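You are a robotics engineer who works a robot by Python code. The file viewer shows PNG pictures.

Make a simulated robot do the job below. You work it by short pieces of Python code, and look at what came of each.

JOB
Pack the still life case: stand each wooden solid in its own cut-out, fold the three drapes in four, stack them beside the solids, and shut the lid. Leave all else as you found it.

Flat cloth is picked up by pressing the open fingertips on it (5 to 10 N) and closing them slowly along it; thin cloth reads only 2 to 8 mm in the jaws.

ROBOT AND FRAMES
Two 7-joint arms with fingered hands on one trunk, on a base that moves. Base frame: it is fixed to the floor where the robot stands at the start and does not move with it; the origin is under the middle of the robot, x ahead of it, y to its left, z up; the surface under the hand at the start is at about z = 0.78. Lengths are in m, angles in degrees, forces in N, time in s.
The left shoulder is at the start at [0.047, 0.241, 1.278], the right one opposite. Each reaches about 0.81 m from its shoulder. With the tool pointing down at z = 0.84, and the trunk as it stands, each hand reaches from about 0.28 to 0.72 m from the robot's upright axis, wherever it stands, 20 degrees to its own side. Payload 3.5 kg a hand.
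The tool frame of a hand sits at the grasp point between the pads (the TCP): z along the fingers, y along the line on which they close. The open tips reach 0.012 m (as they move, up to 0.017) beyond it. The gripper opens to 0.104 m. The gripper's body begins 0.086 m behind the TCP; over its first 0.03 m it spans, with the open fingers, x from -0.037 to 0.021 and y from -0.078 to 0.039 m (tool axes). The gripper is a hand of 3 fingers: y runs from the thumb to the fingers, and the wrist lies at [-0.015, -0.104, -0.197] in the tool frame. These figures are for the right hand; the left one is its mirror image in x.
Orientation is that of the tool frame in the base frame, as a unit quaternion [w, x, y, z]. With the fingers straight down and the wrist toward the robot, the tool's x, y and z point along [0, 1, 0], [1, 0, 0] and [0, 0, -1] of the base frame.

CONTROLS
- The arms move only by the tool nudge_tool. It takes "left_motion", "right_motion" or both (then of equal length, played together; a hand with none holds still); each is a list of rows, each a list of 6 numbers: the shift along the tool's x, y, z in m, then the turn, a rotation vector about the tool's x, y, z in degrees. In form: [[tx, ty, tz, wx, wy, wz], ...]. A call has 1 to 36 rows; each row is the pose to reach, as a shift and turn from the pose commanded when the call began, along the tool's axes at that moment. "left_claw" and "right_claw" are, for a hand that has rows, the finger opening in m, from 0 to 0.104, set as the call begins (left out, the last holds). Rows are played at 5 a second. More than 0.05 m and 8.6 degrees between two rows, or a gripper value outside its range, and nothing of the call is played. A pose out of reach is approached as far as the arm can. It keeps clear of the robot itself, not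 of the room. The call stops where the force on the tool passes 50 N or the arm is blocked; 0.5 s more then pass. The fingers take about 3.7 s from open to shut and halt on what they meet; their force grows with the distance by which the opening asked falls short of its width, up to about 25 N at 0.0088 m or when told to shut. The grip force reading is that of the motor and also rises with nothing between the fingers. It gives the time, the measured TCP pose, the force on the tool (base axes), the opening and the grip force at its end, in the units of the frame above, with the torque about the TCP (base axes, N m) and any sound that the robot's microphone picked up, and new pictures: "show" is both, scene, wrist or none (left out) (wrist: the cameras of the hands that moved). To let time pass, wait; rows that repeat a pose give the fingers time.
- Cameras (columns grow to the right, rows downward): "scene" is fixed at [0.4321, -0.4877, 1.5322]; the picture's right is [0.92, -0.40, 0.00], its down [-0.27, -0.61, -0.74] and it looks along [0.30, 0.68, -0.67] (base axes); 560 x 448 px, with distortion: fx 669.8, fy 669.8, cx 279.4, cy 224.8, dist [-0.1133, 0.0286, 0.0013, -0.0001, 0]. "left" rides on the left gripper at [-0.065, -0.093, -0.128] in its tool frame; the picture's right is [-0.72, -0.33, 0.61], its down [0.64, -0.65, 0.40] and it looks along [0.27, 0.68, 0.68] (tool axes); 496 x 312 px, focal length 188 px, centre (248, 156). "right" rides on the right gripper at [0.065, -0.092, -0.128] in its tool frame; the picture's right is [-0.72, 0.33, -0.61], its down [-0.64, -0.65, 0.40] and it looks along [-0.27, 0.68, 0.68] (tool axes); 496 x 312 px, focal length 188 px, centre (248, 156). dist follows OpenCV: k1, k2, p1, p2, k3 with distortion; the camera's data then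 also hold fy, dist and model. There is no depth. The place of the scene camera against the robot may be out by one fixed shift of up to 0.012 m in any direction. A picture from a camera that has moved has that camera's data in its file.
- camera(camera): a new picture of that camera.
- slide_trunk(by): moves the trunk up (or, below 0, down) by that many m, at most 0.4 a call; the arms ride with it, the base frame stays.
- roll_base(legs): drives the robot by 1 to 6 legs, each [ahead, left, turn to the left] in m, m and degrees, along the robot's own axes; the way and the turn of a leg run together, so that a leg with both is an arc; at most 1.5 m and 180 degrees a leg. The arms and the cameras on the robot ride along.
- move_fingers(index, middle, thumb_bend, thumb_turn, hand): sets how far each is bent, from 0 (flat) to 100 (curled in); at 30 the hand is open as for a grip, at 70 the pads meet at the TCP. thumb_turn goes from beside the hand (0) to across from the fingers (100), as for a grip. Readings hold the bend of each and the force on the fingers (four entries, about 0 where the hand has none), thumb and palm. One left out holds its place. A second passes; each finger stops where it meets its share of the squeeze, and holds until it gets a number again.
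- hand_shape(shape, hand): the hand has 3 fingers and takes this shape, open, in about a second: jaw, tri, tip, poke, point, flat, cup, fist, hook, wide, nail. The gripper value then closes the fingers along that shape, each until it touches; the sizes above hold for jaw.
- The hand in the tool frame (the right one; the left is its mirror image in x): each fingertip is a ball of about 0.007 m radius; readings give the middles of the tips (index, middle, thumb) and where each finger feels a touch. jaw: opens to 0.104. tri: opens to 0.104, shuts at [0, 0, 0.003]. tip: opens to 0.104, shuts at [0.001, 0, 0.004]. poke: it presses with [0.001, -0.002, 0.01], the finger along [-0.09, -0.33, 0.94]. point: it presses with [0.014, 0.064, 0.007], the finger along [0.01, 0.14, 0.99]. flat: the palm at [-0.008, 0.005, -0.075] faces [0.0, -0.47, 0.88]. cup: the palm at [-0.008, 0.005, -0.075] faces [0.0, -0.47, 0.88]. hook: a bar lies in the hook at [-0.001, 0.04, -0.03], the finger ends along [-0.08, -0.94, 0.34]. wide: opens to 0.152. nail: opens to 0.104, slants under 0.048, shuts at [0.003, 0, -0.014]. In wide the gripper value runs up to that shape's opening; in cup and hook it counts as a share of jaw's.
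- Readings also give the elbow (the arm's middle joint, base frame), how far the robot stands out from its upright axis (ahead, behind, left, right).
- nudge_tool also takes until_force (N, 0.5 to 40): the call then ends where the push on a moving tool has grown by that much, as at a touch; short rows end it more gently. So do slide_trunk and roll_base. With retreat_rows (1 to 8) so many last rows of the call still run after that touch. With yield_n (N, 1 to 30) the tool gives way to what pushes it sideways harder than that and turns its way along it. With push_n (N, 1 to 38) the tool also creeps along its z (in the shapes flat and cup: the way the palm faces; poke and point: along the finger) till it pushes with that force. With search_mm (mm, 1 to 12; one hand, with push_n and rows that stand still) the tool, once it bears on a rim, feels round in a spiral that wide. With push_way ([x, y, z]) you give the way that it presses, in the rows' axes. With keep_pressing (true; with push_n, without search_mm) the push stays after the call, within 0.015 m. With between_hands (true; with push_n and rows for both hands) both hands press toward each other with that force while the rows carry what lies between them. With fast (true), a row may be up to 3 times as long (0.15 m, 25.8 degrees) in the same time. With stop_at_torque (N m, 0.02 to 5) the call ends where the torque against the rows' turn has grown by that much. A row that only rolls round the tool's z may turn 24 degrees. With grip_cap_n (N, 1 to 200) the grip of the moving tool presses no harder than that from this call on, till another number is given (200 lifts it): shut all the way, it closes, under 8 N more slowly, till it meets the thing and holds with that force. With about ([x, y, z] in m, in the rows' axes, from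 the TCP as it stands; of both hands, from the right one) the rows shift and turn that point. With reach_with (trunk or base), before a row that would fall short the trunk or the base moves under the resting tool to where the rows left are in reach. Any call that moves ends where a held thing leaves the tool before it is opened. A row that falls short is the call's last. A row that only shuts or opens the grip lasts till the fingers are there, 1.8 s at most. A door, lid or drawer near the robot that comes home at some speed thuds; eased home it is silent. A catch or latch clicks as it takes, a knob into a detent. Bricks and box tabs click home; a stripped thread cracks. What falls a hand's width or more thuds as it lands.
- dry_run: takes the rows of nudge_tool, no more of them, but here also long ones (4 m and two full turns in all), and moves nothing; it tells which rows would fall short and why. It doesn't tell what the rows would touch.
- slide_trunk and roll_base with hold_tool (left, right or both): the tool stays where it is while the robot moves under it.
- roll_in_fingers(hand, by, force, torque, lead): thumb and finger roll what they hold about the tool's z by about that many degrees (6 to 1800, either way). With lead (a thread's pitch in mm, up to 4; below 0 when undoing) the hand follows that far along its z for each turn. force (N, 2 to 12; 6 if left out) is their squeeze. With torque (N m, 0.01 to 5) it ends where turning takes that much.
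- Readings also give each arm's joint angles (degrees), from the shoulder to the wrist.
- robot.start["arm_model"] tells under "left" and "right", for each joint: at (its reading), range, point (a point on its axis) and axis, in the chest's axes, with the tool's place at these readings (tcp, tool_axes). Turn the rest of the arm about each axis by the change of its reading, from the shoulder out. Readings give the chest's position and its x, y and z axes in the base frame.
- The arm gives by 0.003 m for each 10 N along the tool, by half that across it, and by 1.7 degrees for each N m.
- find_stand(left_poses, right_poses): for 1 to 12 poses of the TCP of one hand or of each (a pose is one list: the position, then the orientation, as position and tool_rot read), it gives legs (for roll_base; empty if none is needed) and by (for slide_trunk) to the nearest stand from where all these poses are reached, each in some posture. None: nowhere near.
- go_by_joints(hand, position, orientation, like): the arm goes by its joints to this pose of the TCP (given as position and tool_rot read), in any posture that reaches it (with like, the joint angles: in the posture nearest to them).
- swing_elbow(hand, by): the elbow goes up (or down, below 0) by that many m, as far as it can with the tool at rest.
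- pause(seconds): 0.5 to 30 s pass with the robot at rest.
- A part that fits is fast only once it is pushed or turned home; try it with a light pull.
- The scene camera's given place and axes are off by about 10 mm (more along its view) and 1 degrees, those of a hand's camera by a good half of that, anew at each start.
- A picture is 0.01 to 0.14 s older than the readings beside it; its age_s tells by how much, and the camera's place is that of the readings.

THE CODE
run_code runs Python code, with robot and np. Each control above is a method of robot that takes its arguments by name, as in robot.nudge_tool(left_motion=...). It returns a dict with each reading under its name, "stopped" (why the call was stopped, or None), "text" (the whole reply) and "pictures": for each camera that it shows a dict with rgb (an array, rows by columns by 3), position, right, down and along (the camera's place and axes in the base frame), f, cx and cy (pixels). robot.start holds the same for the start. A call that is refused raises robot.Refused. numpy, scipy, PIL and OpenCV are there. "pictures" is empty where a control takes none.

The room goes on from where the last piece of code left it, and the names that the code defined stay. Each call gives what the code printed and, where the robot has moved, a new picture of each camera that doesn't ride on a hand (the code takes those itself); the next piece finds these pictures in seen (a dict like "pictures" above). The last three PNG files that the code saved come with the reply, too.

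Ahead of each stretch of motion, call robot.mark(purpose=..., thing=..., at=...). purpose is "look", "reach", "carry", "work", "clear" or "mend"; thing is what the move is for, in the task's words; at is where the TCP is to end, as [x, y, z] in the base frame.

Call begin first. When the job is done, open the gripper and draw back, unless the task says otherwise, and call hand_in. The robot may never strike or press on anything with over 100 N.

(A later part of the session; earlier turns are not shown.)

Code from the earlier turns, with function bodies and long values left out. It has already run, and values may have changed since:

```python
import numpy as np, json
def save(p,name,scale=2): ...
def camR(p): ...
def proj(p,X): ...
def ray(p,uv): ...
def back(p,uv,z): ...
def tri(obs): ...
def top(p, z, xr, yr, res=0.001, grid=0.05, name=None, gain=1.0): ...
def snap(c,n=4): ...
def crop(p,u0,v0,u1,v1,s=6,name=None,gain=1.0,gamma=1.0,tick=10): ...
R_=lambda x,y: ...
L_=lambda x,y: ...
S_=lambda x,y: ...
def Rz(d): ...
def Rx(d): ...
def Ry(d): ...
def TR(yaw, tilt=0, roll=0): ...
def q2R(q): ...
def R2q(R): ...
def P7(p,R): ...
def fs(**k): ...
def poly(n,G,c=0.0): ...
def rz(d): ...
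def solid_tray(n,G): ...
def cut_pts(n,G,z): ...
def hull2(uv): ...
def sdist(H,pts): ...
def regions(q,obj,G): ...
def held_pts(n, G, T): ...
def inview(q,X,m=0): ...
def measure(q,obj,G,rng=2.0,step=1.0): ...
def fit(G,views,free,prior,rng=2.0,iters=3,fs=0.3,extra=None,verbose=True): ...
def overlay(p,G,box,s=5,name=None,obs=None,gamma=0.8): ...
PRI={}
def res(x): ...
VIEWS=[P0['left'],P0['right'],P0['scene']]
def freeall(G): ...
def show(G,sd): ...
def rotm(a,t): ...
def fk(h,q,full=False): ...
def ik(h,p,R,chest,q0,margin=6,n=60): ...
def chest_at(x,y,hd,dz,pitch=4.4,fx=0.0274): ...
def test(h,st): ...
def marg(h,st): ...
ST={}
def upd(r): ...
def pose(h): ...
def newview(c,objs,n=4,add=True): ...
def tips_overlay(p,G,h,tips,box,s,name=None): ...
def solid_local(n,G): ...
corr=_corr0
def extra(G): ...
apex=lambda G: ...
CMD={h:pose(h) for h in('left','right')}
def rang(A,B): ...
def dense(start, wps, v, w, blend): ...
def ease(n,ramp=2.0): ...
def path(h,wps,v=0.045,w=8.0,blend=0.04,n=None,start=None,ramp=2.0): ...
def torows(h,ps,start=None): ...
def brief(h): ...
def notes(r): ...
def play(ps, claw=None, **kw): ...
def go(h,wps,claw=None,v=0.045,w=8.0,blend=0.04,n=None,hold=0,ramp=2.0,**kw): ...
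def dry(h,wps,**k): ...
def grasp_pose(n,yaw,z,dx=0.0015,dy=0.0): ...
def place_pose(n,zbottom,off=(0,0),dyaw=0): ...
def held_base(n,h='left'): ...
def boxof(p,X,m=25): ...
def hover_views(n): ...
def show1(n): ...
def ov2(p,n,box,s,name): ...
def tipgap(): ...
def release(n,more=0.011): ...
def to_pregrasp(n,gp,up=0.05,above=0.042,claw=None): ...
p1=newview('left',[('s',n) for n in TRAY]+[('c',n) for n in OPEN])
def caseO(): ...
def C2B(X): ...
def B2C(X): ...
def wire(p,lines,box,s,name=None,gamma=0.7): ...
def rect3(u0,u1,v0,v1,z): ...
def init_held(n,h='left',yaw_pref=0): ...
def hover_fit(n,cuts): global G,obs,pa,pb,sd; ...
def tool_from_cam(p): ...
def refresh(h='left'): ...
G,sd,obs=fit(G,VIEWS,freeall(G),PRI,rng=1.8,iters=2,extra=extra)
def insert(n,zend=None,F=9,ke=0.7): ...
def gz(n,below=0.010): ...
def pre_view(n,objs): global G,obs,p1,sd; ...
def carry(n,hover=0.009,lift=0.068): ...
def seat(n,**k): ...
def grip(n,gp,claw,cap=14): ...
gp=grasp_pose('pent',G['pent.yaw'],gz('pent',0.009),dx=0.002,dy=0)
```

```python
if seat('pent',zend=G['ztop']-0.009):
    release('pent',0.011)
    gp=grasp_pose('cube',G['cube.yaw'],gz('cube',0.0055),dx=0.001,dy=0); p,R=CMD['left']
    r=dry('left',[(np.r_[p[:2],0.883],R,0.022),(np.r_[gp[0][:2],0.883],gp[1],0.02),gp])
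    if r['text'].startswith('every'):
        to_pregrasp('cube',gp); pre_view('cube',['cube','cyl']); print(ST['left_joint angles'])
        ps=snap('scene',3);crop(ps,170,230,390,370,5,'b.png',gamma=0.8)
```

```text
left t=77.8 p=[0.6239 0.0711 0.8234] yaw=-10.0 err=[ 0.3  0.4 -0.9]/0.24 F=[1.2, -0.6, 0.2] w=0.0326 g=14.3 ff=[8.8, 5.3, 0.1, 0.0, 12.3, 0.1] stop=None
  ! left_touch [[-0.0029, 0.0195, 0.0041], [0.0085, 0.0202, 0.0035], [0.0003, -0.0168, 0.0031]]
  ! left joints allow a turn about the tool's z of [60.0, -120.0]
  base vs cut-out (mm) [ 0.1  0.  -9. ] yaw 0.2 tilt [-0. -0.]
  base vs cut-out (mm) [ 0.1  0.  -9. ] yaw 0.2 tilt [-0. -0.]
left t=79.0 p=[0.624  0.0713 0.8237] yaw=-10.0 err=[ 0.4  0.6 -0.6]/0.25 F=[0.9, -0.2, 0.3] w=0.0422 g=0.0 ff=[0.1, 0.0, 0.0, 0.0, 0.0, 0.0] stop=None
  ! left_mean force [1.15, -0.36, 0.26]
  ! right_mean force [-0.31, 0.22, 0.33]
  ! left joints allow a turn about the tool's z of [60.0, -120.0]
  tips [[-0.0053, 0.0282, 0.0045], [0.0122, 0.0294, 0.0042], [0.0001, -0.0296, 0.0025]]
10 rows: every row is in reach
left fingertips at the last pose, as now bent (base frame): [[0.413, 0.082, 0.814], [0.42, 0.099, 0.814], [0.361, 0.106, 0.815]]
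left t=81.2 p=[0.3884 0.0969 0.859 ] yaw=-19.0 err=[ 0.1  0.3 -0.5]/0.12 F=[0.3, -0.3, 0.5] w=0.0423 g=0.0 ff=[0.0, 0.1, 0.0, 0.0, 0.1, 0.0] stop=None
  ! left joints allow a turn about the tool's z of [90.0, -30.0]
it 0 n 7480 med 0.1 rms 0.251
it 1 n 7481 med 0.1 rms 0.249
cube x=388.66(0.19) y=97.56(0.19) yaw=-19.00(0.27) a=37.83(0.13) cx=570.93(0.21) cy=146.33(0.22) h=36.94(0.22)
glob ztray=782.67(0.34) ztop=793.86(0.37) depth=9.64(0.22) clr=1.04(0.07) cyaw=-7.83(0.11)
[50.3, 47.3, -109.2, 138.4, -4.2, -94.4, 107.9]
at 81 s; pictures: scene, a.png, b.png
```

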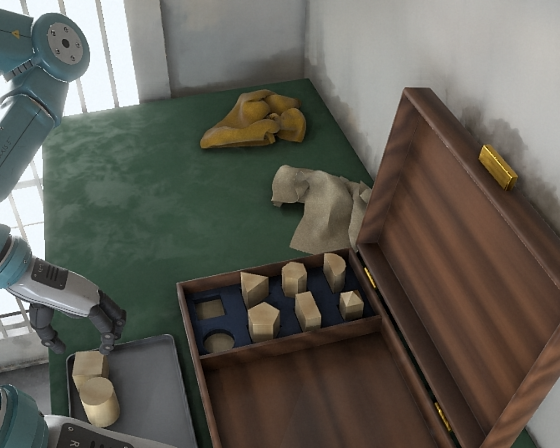

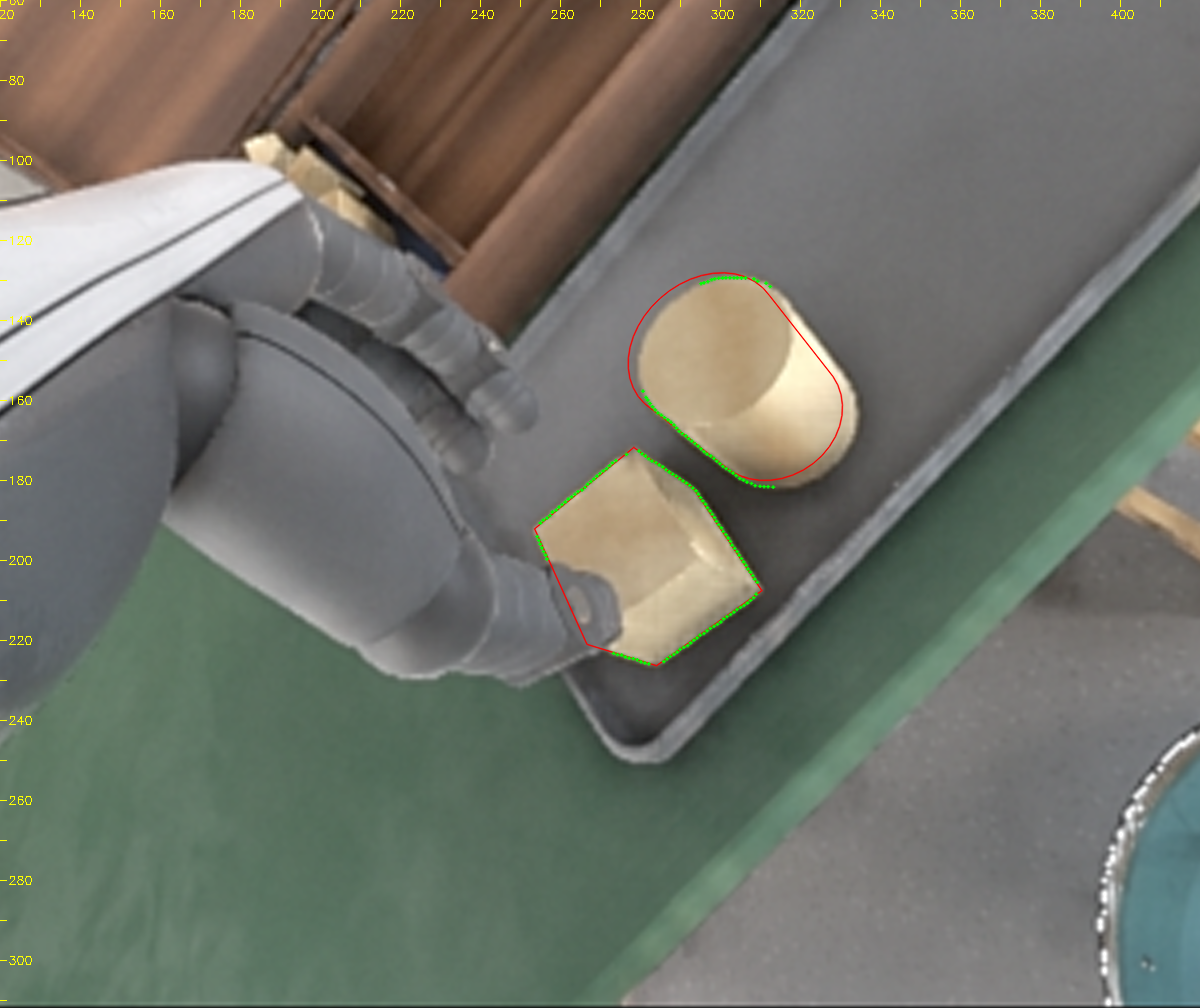

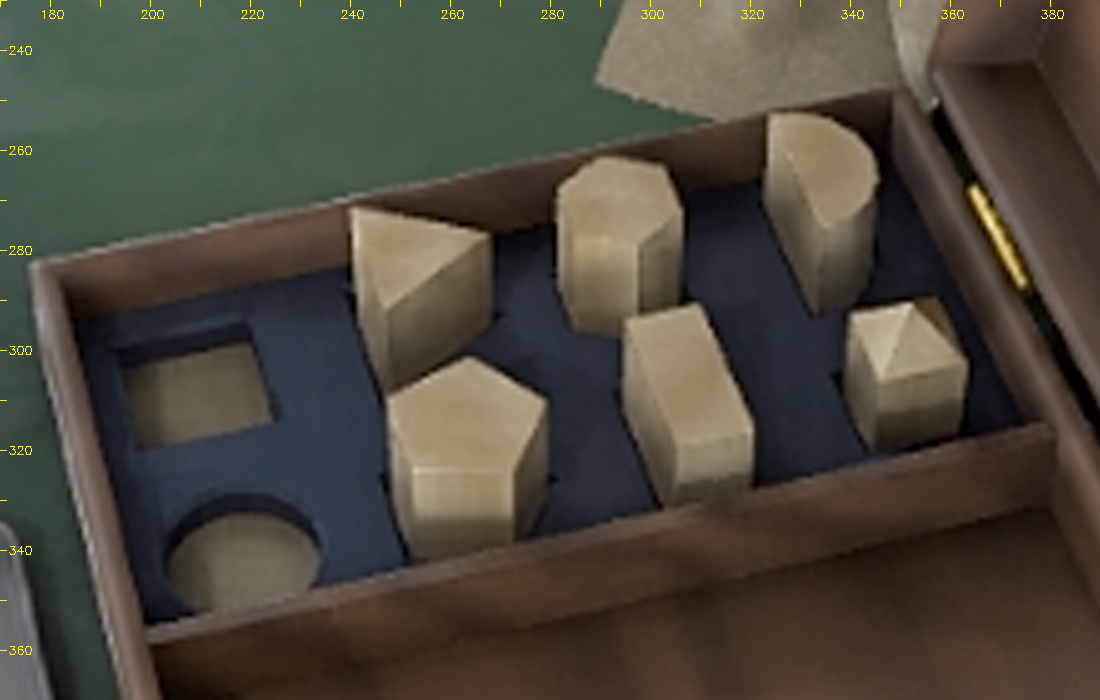

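```python
p1['objs']=[('s','cube')]
G,sd,obs=fit(G,VIEWS,freeall(G),PRI,rng=1.8,iters=1,extra=extra)
pc=dict(p1);pc['objs']=[('s','cyl')]
Gc,_,oc=fit(G,[pc],['cyl.x','cyl.y'],{},rng=5,iters=3,fs=2); Gc,_,oc=fit(Gc,[pc],['cyl.x','cyl.y'],{},rng=2,iters=2); CYL=(Gc['cyl.x'],Gc['cyl.y']); print(CYL,G['cyl.x'],G['cyl.y'])
gp=grasp_pose('cube',G['cube.yaw'],gz('cube',0.0055),dx=0.001,dy=0)
if grip('cube',gp,0.048):
    init_held('cube')
    if carry('cube',hover=0.010,lift=0.06): print(ST['left_fingertips']); hover_fit('cube',['cyl'])
```

```text
it 0 n 7434 med 0.099 rms 0.229
it 0 n 147 med 0.186 rms 0.22
it 1 n 151 med 0.166 rms 0.218
it 2 n 151 med 0.161 rms 0.217
it 0 n 151 med 0.156 rms 0.219
it 1 n 150 med 0.159 rms 0.218
(np.float64(0.38893630399452583), np.float64(0.04166662154214531)) 0.39346433554452404 0.041914536545080296
left t=82.6 p=[0.3885 0.0965 0.8176] yaw=-19.0 err=[0.3 0.2 0. ]/0.13 F=[0.4, 0.2, 0.7] w=0.0475 g=0.1 ff=[0.1, 0.0, 0.0, 0.0, 0.1, 0.1] stop=None
  ! left joints allow a turn about the tool's z of [90.0, -40.0]
left t=84.1 p=[0.3885 0.0966 0.8175] yaw=-19.0 err=[ 0.3  0.3 -0.1]/0.13 F=[0.7, 0.2, 0.5] w=0.0328 g=14.4 ff=[8.7, 4.4, 0.0, 0.0, 13.0, 0.0] stop=None
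  ! left_mean force [0.61, 0.18, 0.77]
  ! left_touch [[-0.0063, 0.0188, 0.0038], [0.0112, 0.0186, 0.0031], [-0.0006, -0.0185, 0.0034]]
  ! right_mean force [0.02, 0.25, 0.21]
  ! left joints allow a turn about the tool's z of [90.0, -40.0]
  tips [[-0.0063, 0.0233, 0.0036], [0.0118, 0.0235, 0.0043], [-0.0003, -0.0244, 0.0033]]
10 rows: every row is in reach
left fingertips at the last pose, as now bent (base frame): [[0.593, 0.137, 0.834], [0.596, 0.154, 0.834], [0.547, 0.149, 0.835]]
left t=86.4 p=[0.5716 0.146  0.8377] yaw=-7.9 err=[ 0.6  0.6 -1. ]/0.27 F=[1.7, 0.5, -0.3] w=0.0323 g=13.5 ff=[8.6, 4.4, 0.0, 0.1, 12.9, 0.0] stop=None
  ! left_touch [[-0.0056, 0.0183, 0.004], [0.0109, 0.0189, 0.0031], [-0.0005, -0.0202, 0.003]]
  ! left joints allow a turn about the tool's z of [60.0, -110.0]
[[-0.0063, 0.0233, 0.0036], [0.011, 0.025, 0.0031], [0.0003, -0.0255, 0.0032]]
it 0 n 7710 med 0.099 rms 0.233
it 1 n 7702 med 0.099 rms 0.232
cube x=388.64(0.19) y=97.54(0.19) yaw=-19.02(0.27) a=37.84(0.13) cx=570.94(0.21) cy=146.32(0.21) h=37.00(0.19) ht0=-0.04(0.33) ht1=0.94(0.29) ht2=-34.63(0.40) hr0=0.23(0.56) hr1=0.23(0.45) hr2=-0.17(0.39)
glob ztray=782.55(0.32) ztop=793.82(0.35) depth=9.62(0.21) clr=1.04(0.07) cyaw=-7.83(0.11)
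  base vs cut-out (mm) [0.5 0.8 9.2] yaw -0.2 tilt [ 0.4 -0.2]
at 86 s; pictures: scene, a.png, b.png
```

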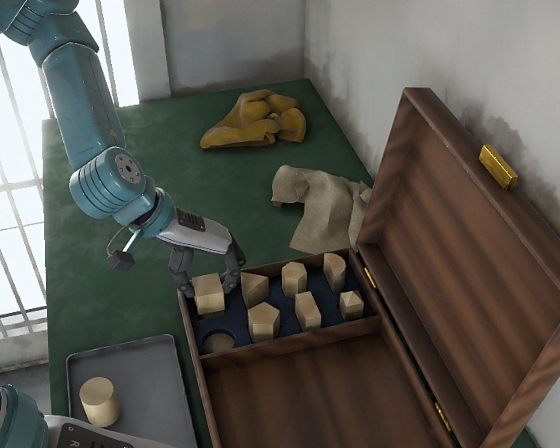

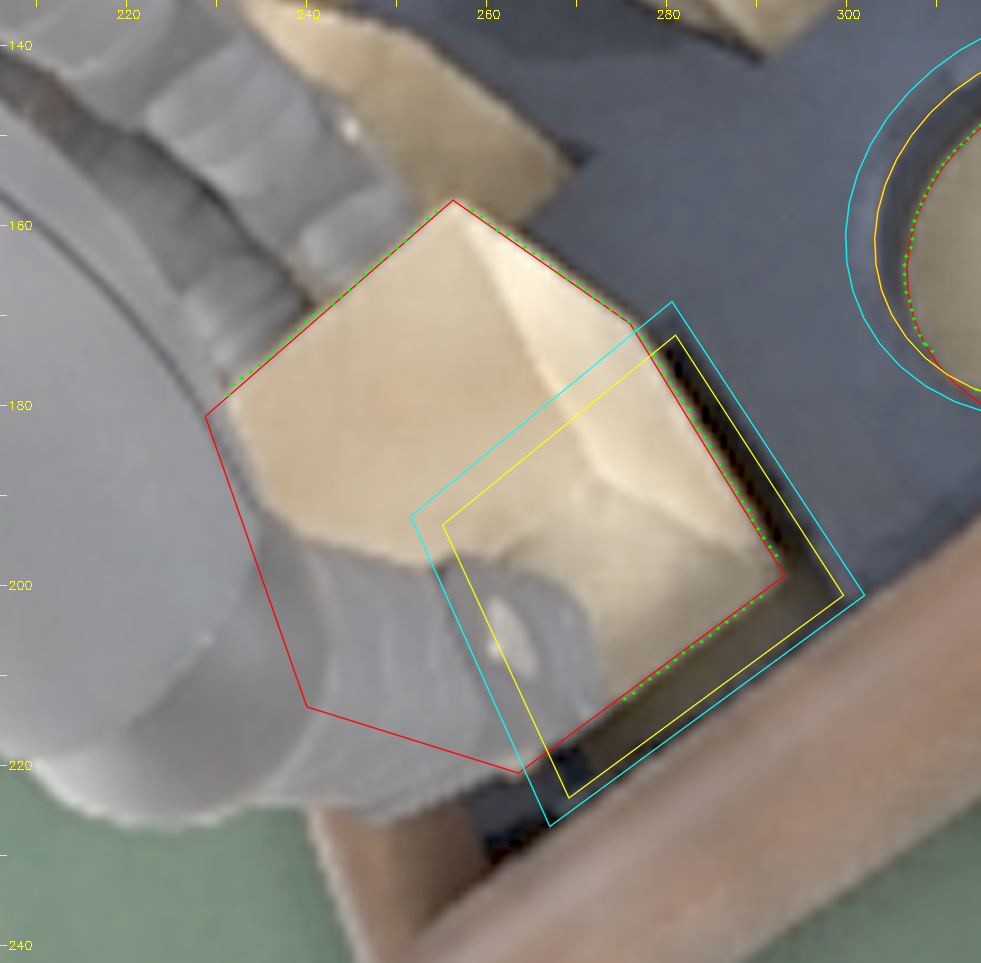

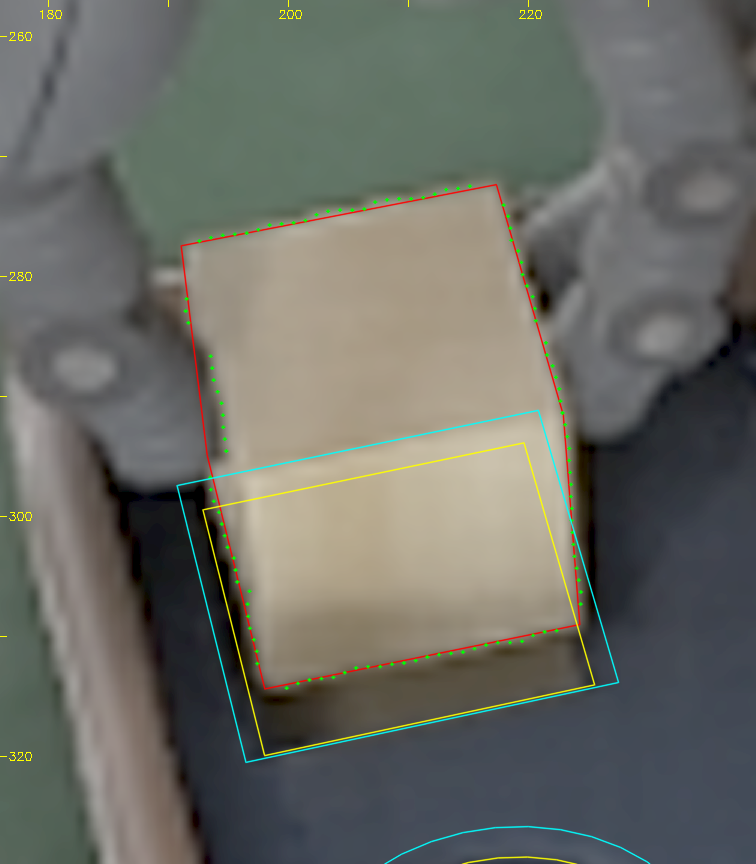

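```python
r=insert('cube',zend=G['ztop']-0.0035,F=6); print(ST['left_fingertips'])
p=snap('scene',3);crop(p,170,260,250,330,12,'a.png',gamma=0.7);
```

```text
left t=87.7 p=[0.5706 0.145  0.8256] yaw=-7.4 err=[ 0.2  0.  -0.1]/0.48 F=[0.5, -0.2, -0.5] w=0.0323 g=13.7 ff=[8.6, 4.3, 0.0, 0.1, 12.9, 0.0] stop=None
  ! left_touch [[-0.0061, 0.0181, 0.0045], [0.011, 0.0193, 0.0031], [-0.0003, -0.0199, 0.0032]]
  ! left joints allow a turn about the tool's z of [70.0, -110.0]
  base vs cut-out (mm) [-0.4 -0.1 -2.9] yaw 0.3 tilt [ 0.3 -0.1]
[[-0.0063, 0.0233, 0.0036], [0.011, 0.025, 0.0031], [0.0003, -0.0255, 0.0032]]
at 88 s; pictures: scene, a.png
```

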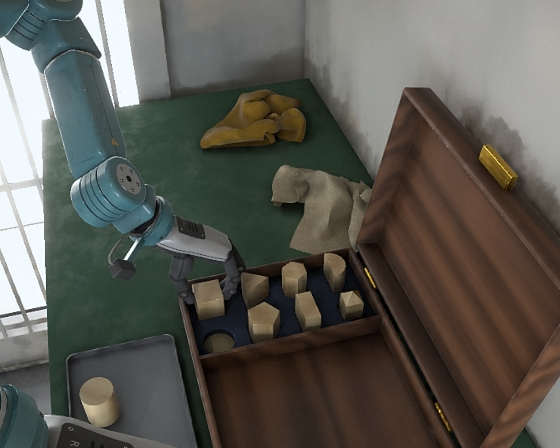

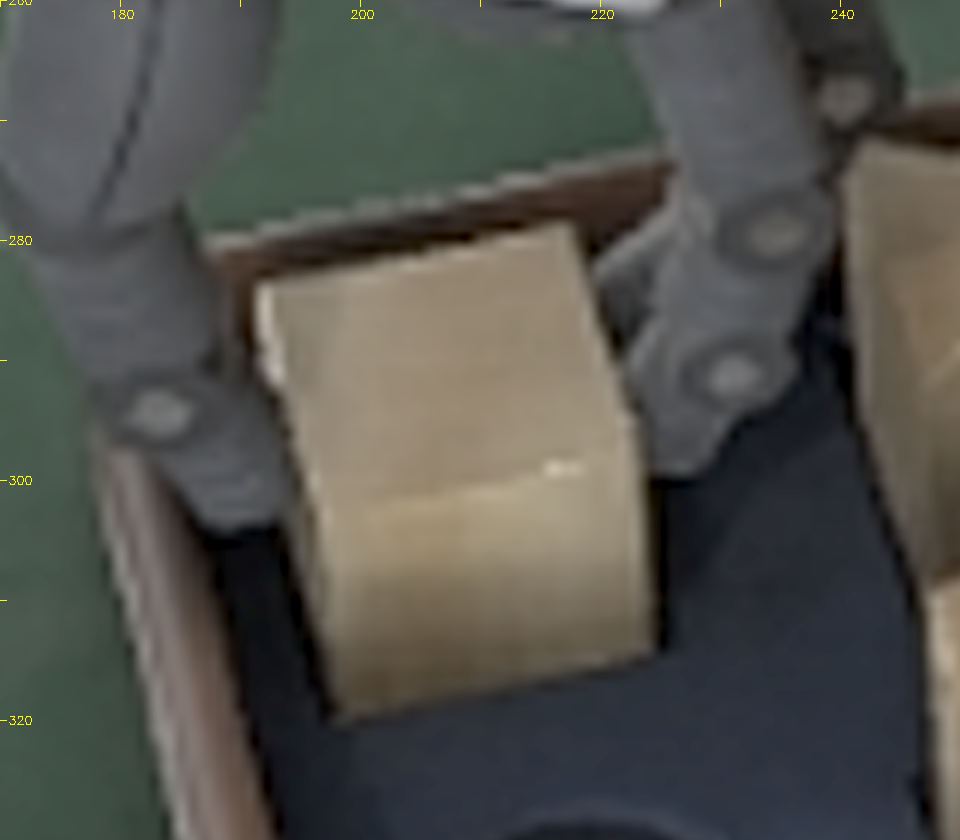

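```python
release('cube',0.008)
for v in VIEWS: v['objs']=[o for o in v['objs'] if o!=('s','cyl')]
PRI['cyl.a']=(G['cyl.a'],0.0001);PRI['cyl.h']=(G['cyl.h'],0.0003)
G['cyl.x'],G['cyl.y']=CYL
gp=grasp_pose('cyl',-10,gz('cyl',0.008),dx=0.002,dy=0); p,R=CMD['left']
r=dry('left',[(np.r_[p[:2],0.883],R,0.022),(np.r_[gp[0][:2],0.883],gp[1],0.02),gp])
if r['text'].startswith('every'):
    to_pregrasp('cyl',gp,above=0.038); pre_view('cyl',['cyl']); print(ST['left_joint angles'])
    ps=snap('scene',3);crop(ps,170,230,390,370,5,'b.png',gamma=0.8)
```

```text
left t=89.2 p=[0.5725 0.1451 0.8264] yaw=-7.4 err=[2.1 0.1 0.7]/0.36 F=[5.8, -0.8, 2.7] w=0.0418 g=0.1 ff=[0.0, 0.1, 0.0, 0.0, 5.5, 0.0] stop=None
  ! left_mean force [2.9, -0.57, 0.93]
  ! left_touch [None, None, [-0.0032, -0.0337, 0.0058]]
  ! right_mean force [-0.02, 0.02, 0.12]
  ! left joints allow a turn about the tool's z of [70.0, -110.0]
  tips [[-0.0059, 0.0285, 0.0045], [0.0105, 0.0285, 0.0038], [-0.0003, -0.0283, 0.0033]]
9 rows: every row is in reach
left fingertips at the last pose, as now bent (base frame): [[0.416, 0.029, 0.823], [0.418, 0.046, 0.823], [0.361, 0.045, 0.824]]
left t=91.4 p=[0.3892 0.0407 0.8646] yaw=-9.9 err=[ 0.6  1.  -0.4]/0.27 F=[0.5, -0.2, 0.4] w=0.0437 g=0.1 ff=[0.0, 0.1, 0.0, 0.0, 0.0, 0.1] stop=None
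  ! left joints allow a turn about the tool's z of [100.0, -10.0]
it 0 n 7483 med 0.098 rms 0.24
it 1 n 7484 med 0.099 rms 0.24
cyl x=389.25(0.55) y=41.60(0.51) a=20.80(0.06) cx=562.22(0.19) cy=82.83(0.19) h=48.83(0.23)
glob ztray=782.52(0.32) ztop=793.84(0.35) depth=9.64(0.22) clr=1.03(0.07) cyaw=-7.83(0.11)
[52.2, 32.5, -104.0, 131.2, 6.4, -106.2, 115.1]
at 91 s; pictures: scene, a.png, b.png
```

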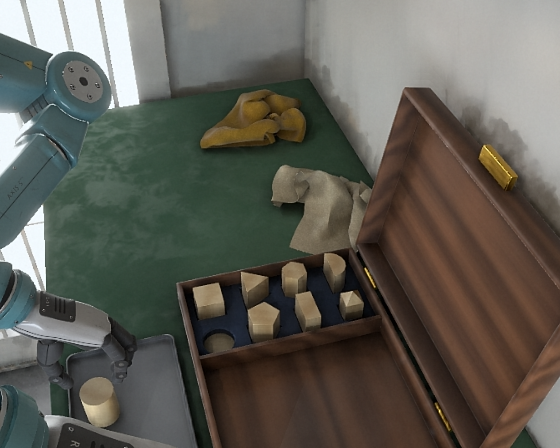

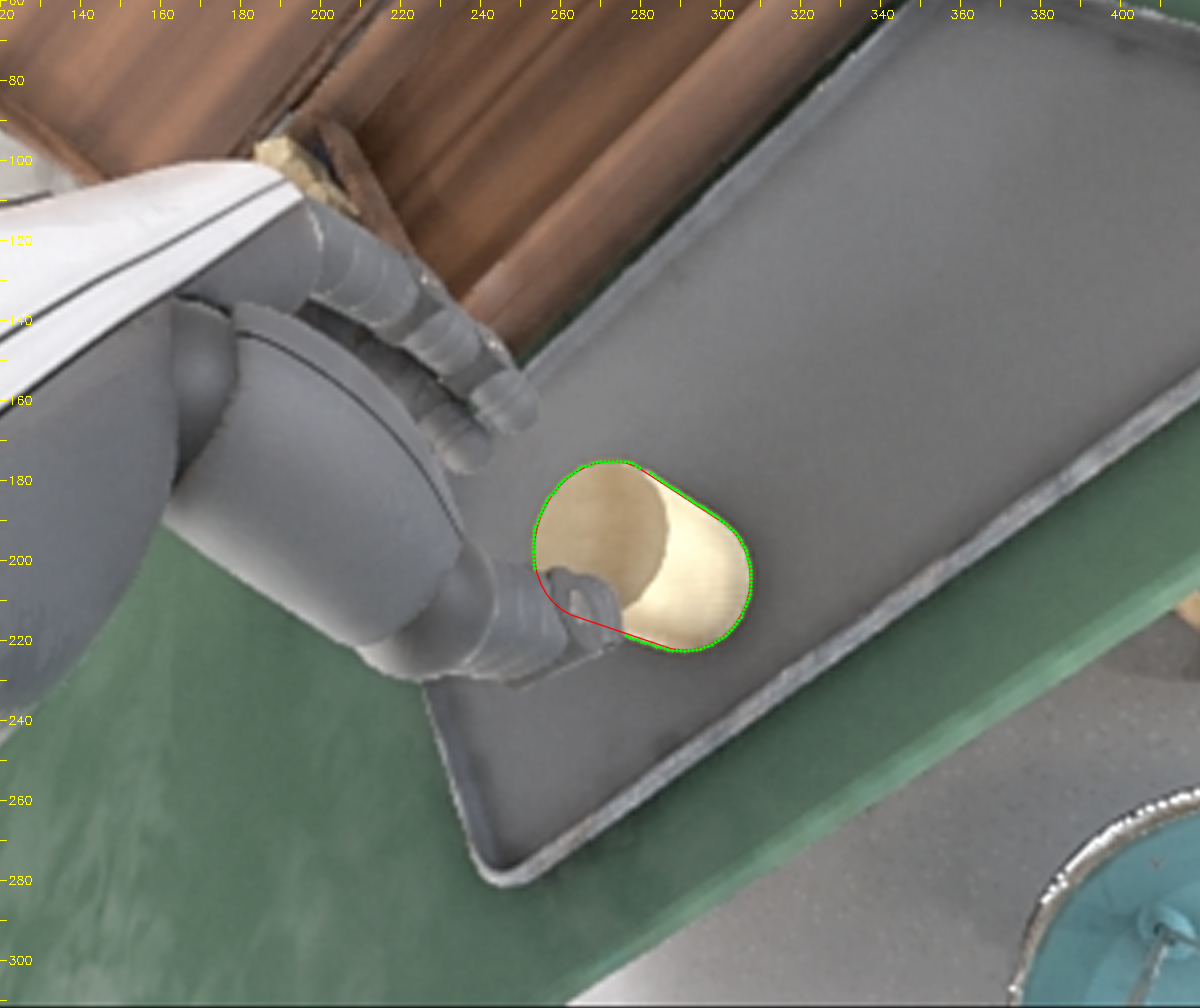

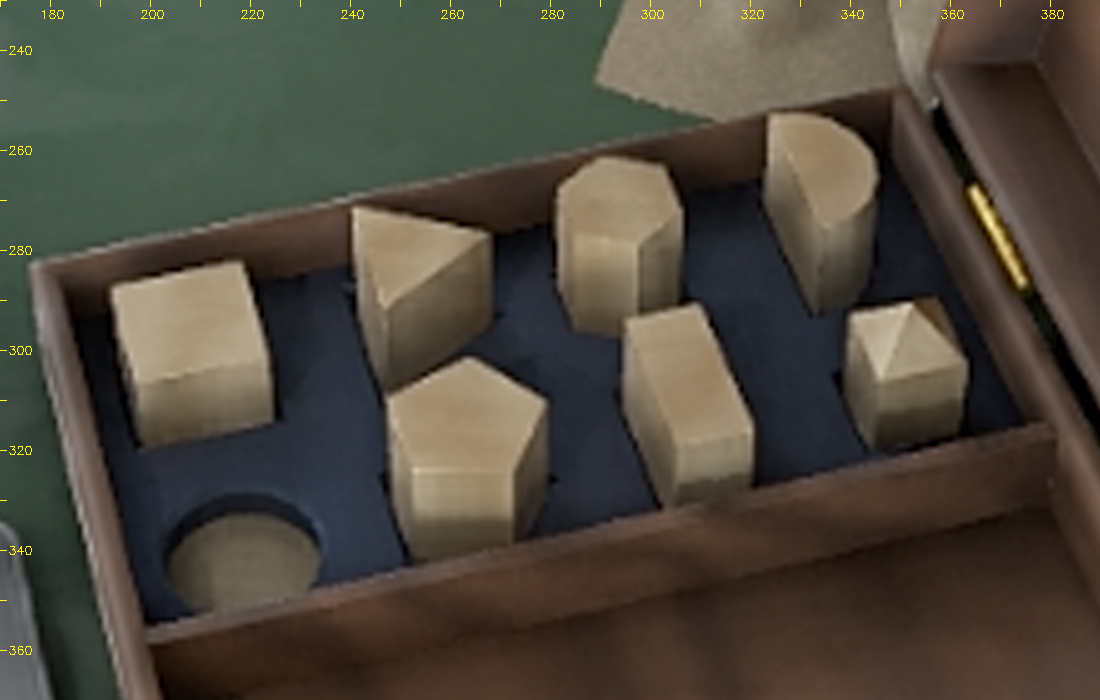

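```python
gp=grasp_pose('cyl',-10,gz('cyl',0.008),dx=0.002,dy=0)
if grip('cyl',gp,0.051):
    init_held('cyl'); G['cyl.hr2']=-40; PRI['cyl.hr2']=(-40,0.01)
    if carry('cyl',hover=0.010,lift=0.052): print(ST['left_fingertips']); hover_fit('cyl',[])
```

```text
left t=92.7 p=[0.3889 0.0394 0.8264] yaw=-10.0 err=[ 0.6  0.8 -0.5]/0.23 F=[1.1, 0.3, 0.8] w=0.0493 g=0.1 ff=[0.1, 0.0, 0.0, 0.0, 0.0, 0.0] stop=None
  ! left joints allow a turn about the tool's z of [100.0, -50.0]
left t=94.1 p=[0.3889 0.0395 0.8265] yaw=-9.9 err=[ 0.6  0.9 -0.4]/0.25 F=[0.8, 0.0, 0.6] w=0.0349 g=13.1 ff=[8.5, 4.0, 0.0, 0.0, 12.6, 0.0] stop=None
  ! left_mean force [1.02, 0.25, 0.73]
  ! left_touch [[-0.0042, 0.0198, 0.0044], [0.0103, 0.019, 0.0044], [0.0004, -0.0211, 0.0031]]
  ! right_mean force [-0.15, 0.35, 0.51]
  ! left joints allow a turn about the tool's z of [100.0, -50.0]
  tips [[-0.0063, 0.0239, 0.0041], [0.0117, 0.0239, 0.004], [-0.0004, -0.027, 0.0028]]
10 rows: every row is in reach
left fingertips at the last pose, as now bent (base frame): [[0.587, 0.089, 0.843], [0.577, 0.105, 0.843], [0.542, 0.068, 0.844]]
left t=96.4 p=[0.5641 0.0817 0.8473] yaw=32.4 err=[ 0.9  0.6 -0.5]/0.30 F=[0.6, 0.4, 0.4] w=0.0343 g=14.0 ff=[8.5, 4.0, 0.1, 0.1, 12.7, 0.0] stop=None
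  ! left_touch [[-0.0041, 0.0201, 0.0034], [0.0094, 0.0193, 0.0045], [0.0001, -0.0211, 0.003]]
  ! left joints allow a turn about the tool's z of [110.0, -60.0]
[[-0.0063, 0.0239, 0.0041], [0.0117, 0.0239, 0.004], [-0.0004, -0.027, 0.0028]]
it 0 n 7668 med 0.099 rms 0.231
it 1 n 7665 med 0.099 rms 0.23
cyl x=389.29(0.55) y=41.65(0.50) a=20.81(0.06) cx=562.25(0.18) cy=82.85(0.19) h=48.91(0.22) ht0=0.36(0.38) ht1=1.66(0.31) ht2=-43.39(0.53) hr0=-0.69(0.48) hr1=-0.20(0.72) hr2=-40.00(0.01)
glob ztray=782.41(0.32) ztop=793.73(0.34) depth=9.63(0.21) clr=1.03(0.07) cyaw=-7.83(0.11)
  base vs cut-out (mm) [ 1.7  0.3 10. ] yaw 0.2 tilt [-0.4  0.3]
at 96 s; pictures: scene, a.png, b.png
```

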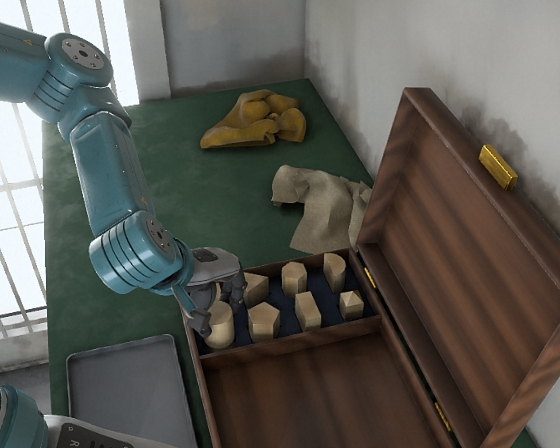

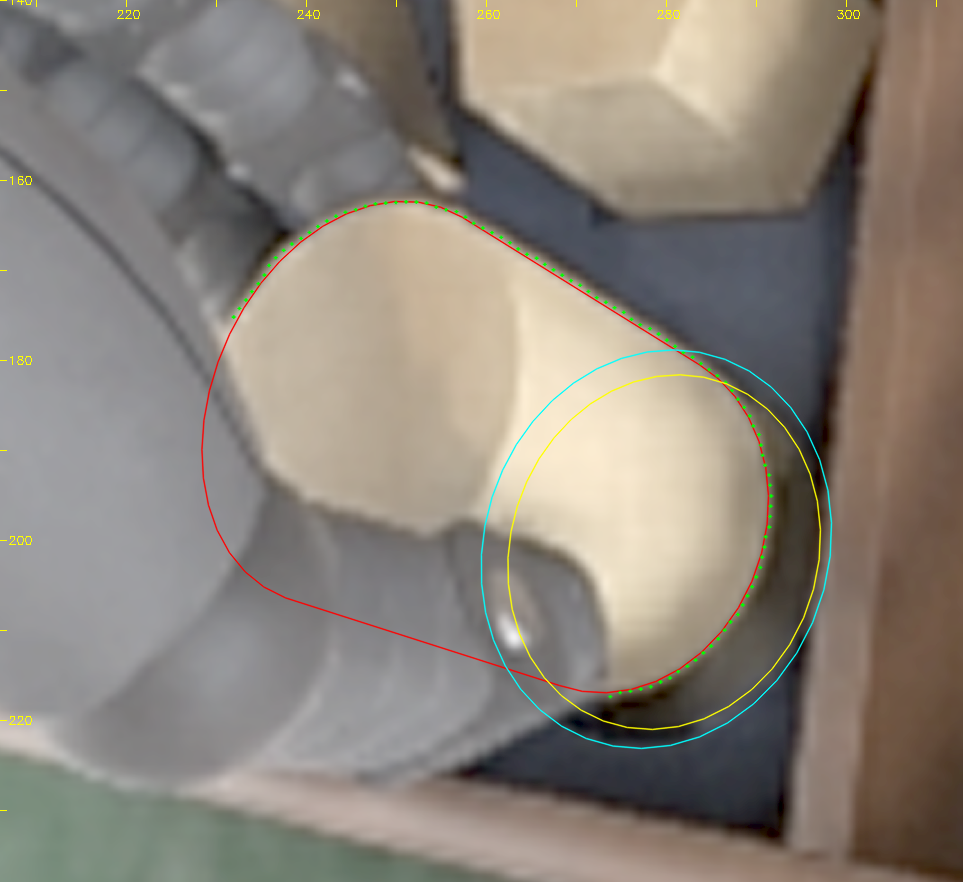

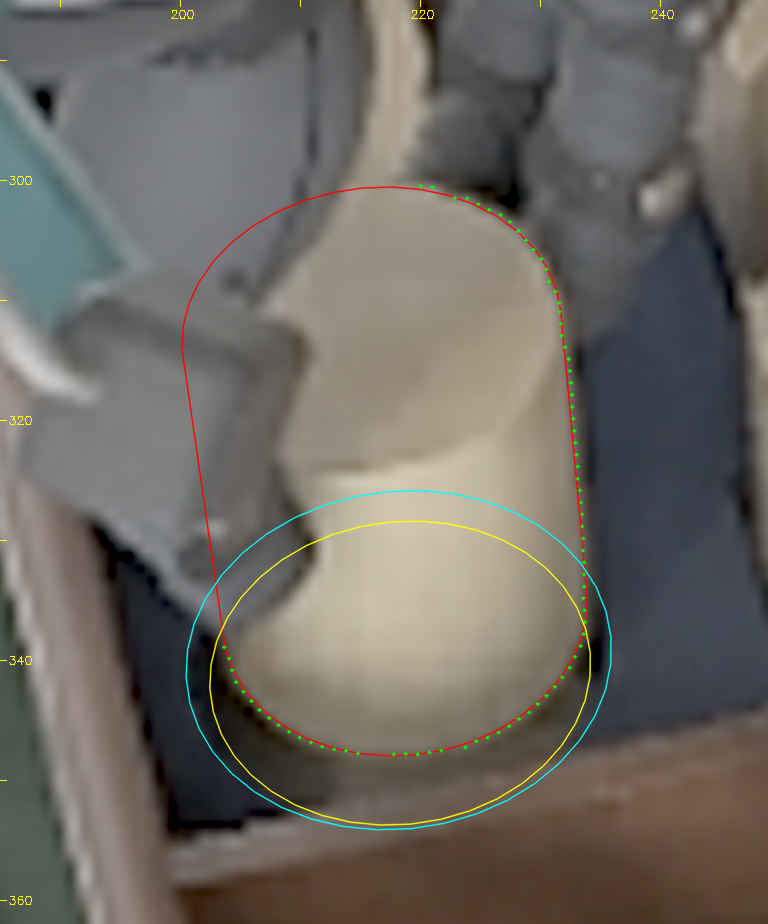

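```python
if seat('cyl',zend=G['ztop']-0.009):
    release('cyl',0.009)
ps=snap('scene',8);pr=snap('right',6)
crop(ps,180,60,400,270,6,'a.png',gamma=0.8);crop(pr,120,170,280,312,8,'b.png',gamma=0.7);
top(corr(ps,G),0.78,(0.3,1.05),(0.1,0.85),0.0006,0.05,'c.png',gain=1.3);
```

```text
left t=98.1 p=[0.5626 0.081  0.8283] yaw=32.4 err=[ 0.3  0.4 -0.3]/0.28 F=[0.8, -0.2, 1.1] w=0.0338 g=14.4 ff=[8.6, 5.3, 0.0, 0.0, 13.4, 0.0] stop=None
  ! left_touch [[-0.0039, 0.0189, 0.0045], [0.0093, 0.0189, 0.0038], [0.0013, -0.0208, 0.0032]]
  ! left joints allow a turn about the tool's z of [110.0, -70.0]
  base vs cut-out (mm) [-0.2 -0.  -9. ] yaw 0.2 tilt [-0.   0.1]
  base vs cut-out (mm) [-0.2 -0.  -9. ] yaw 0.2 tilt [-0.   0.1]
left t=99.3 p=[0.5623 0.0811 0.8283] yaw=32.4 err=[ 0.   0.5 -0.3]/0.25 F=[0.9, -0.2, 0.1] w=0.0438 g=0.0 ff=[0.1, 0.0, 0.0, 0.0, 0.0, 0.0] stop=None
  ! left_mean force [0.94, -0.03, 0.29]
  ! right_mean force [-0.07, 0.38, 0.61]
  ! left joints allow a turn about the tool's z of [110.0, -70.0]
  tips [[-0.0065, 0.0286, 0.0037], [0.0113, 0.0286, 0.0032], [0.0017, -0.0306, 0.0031]]
at 99 s; pictures: scene, a.png, b.png, c.png
```

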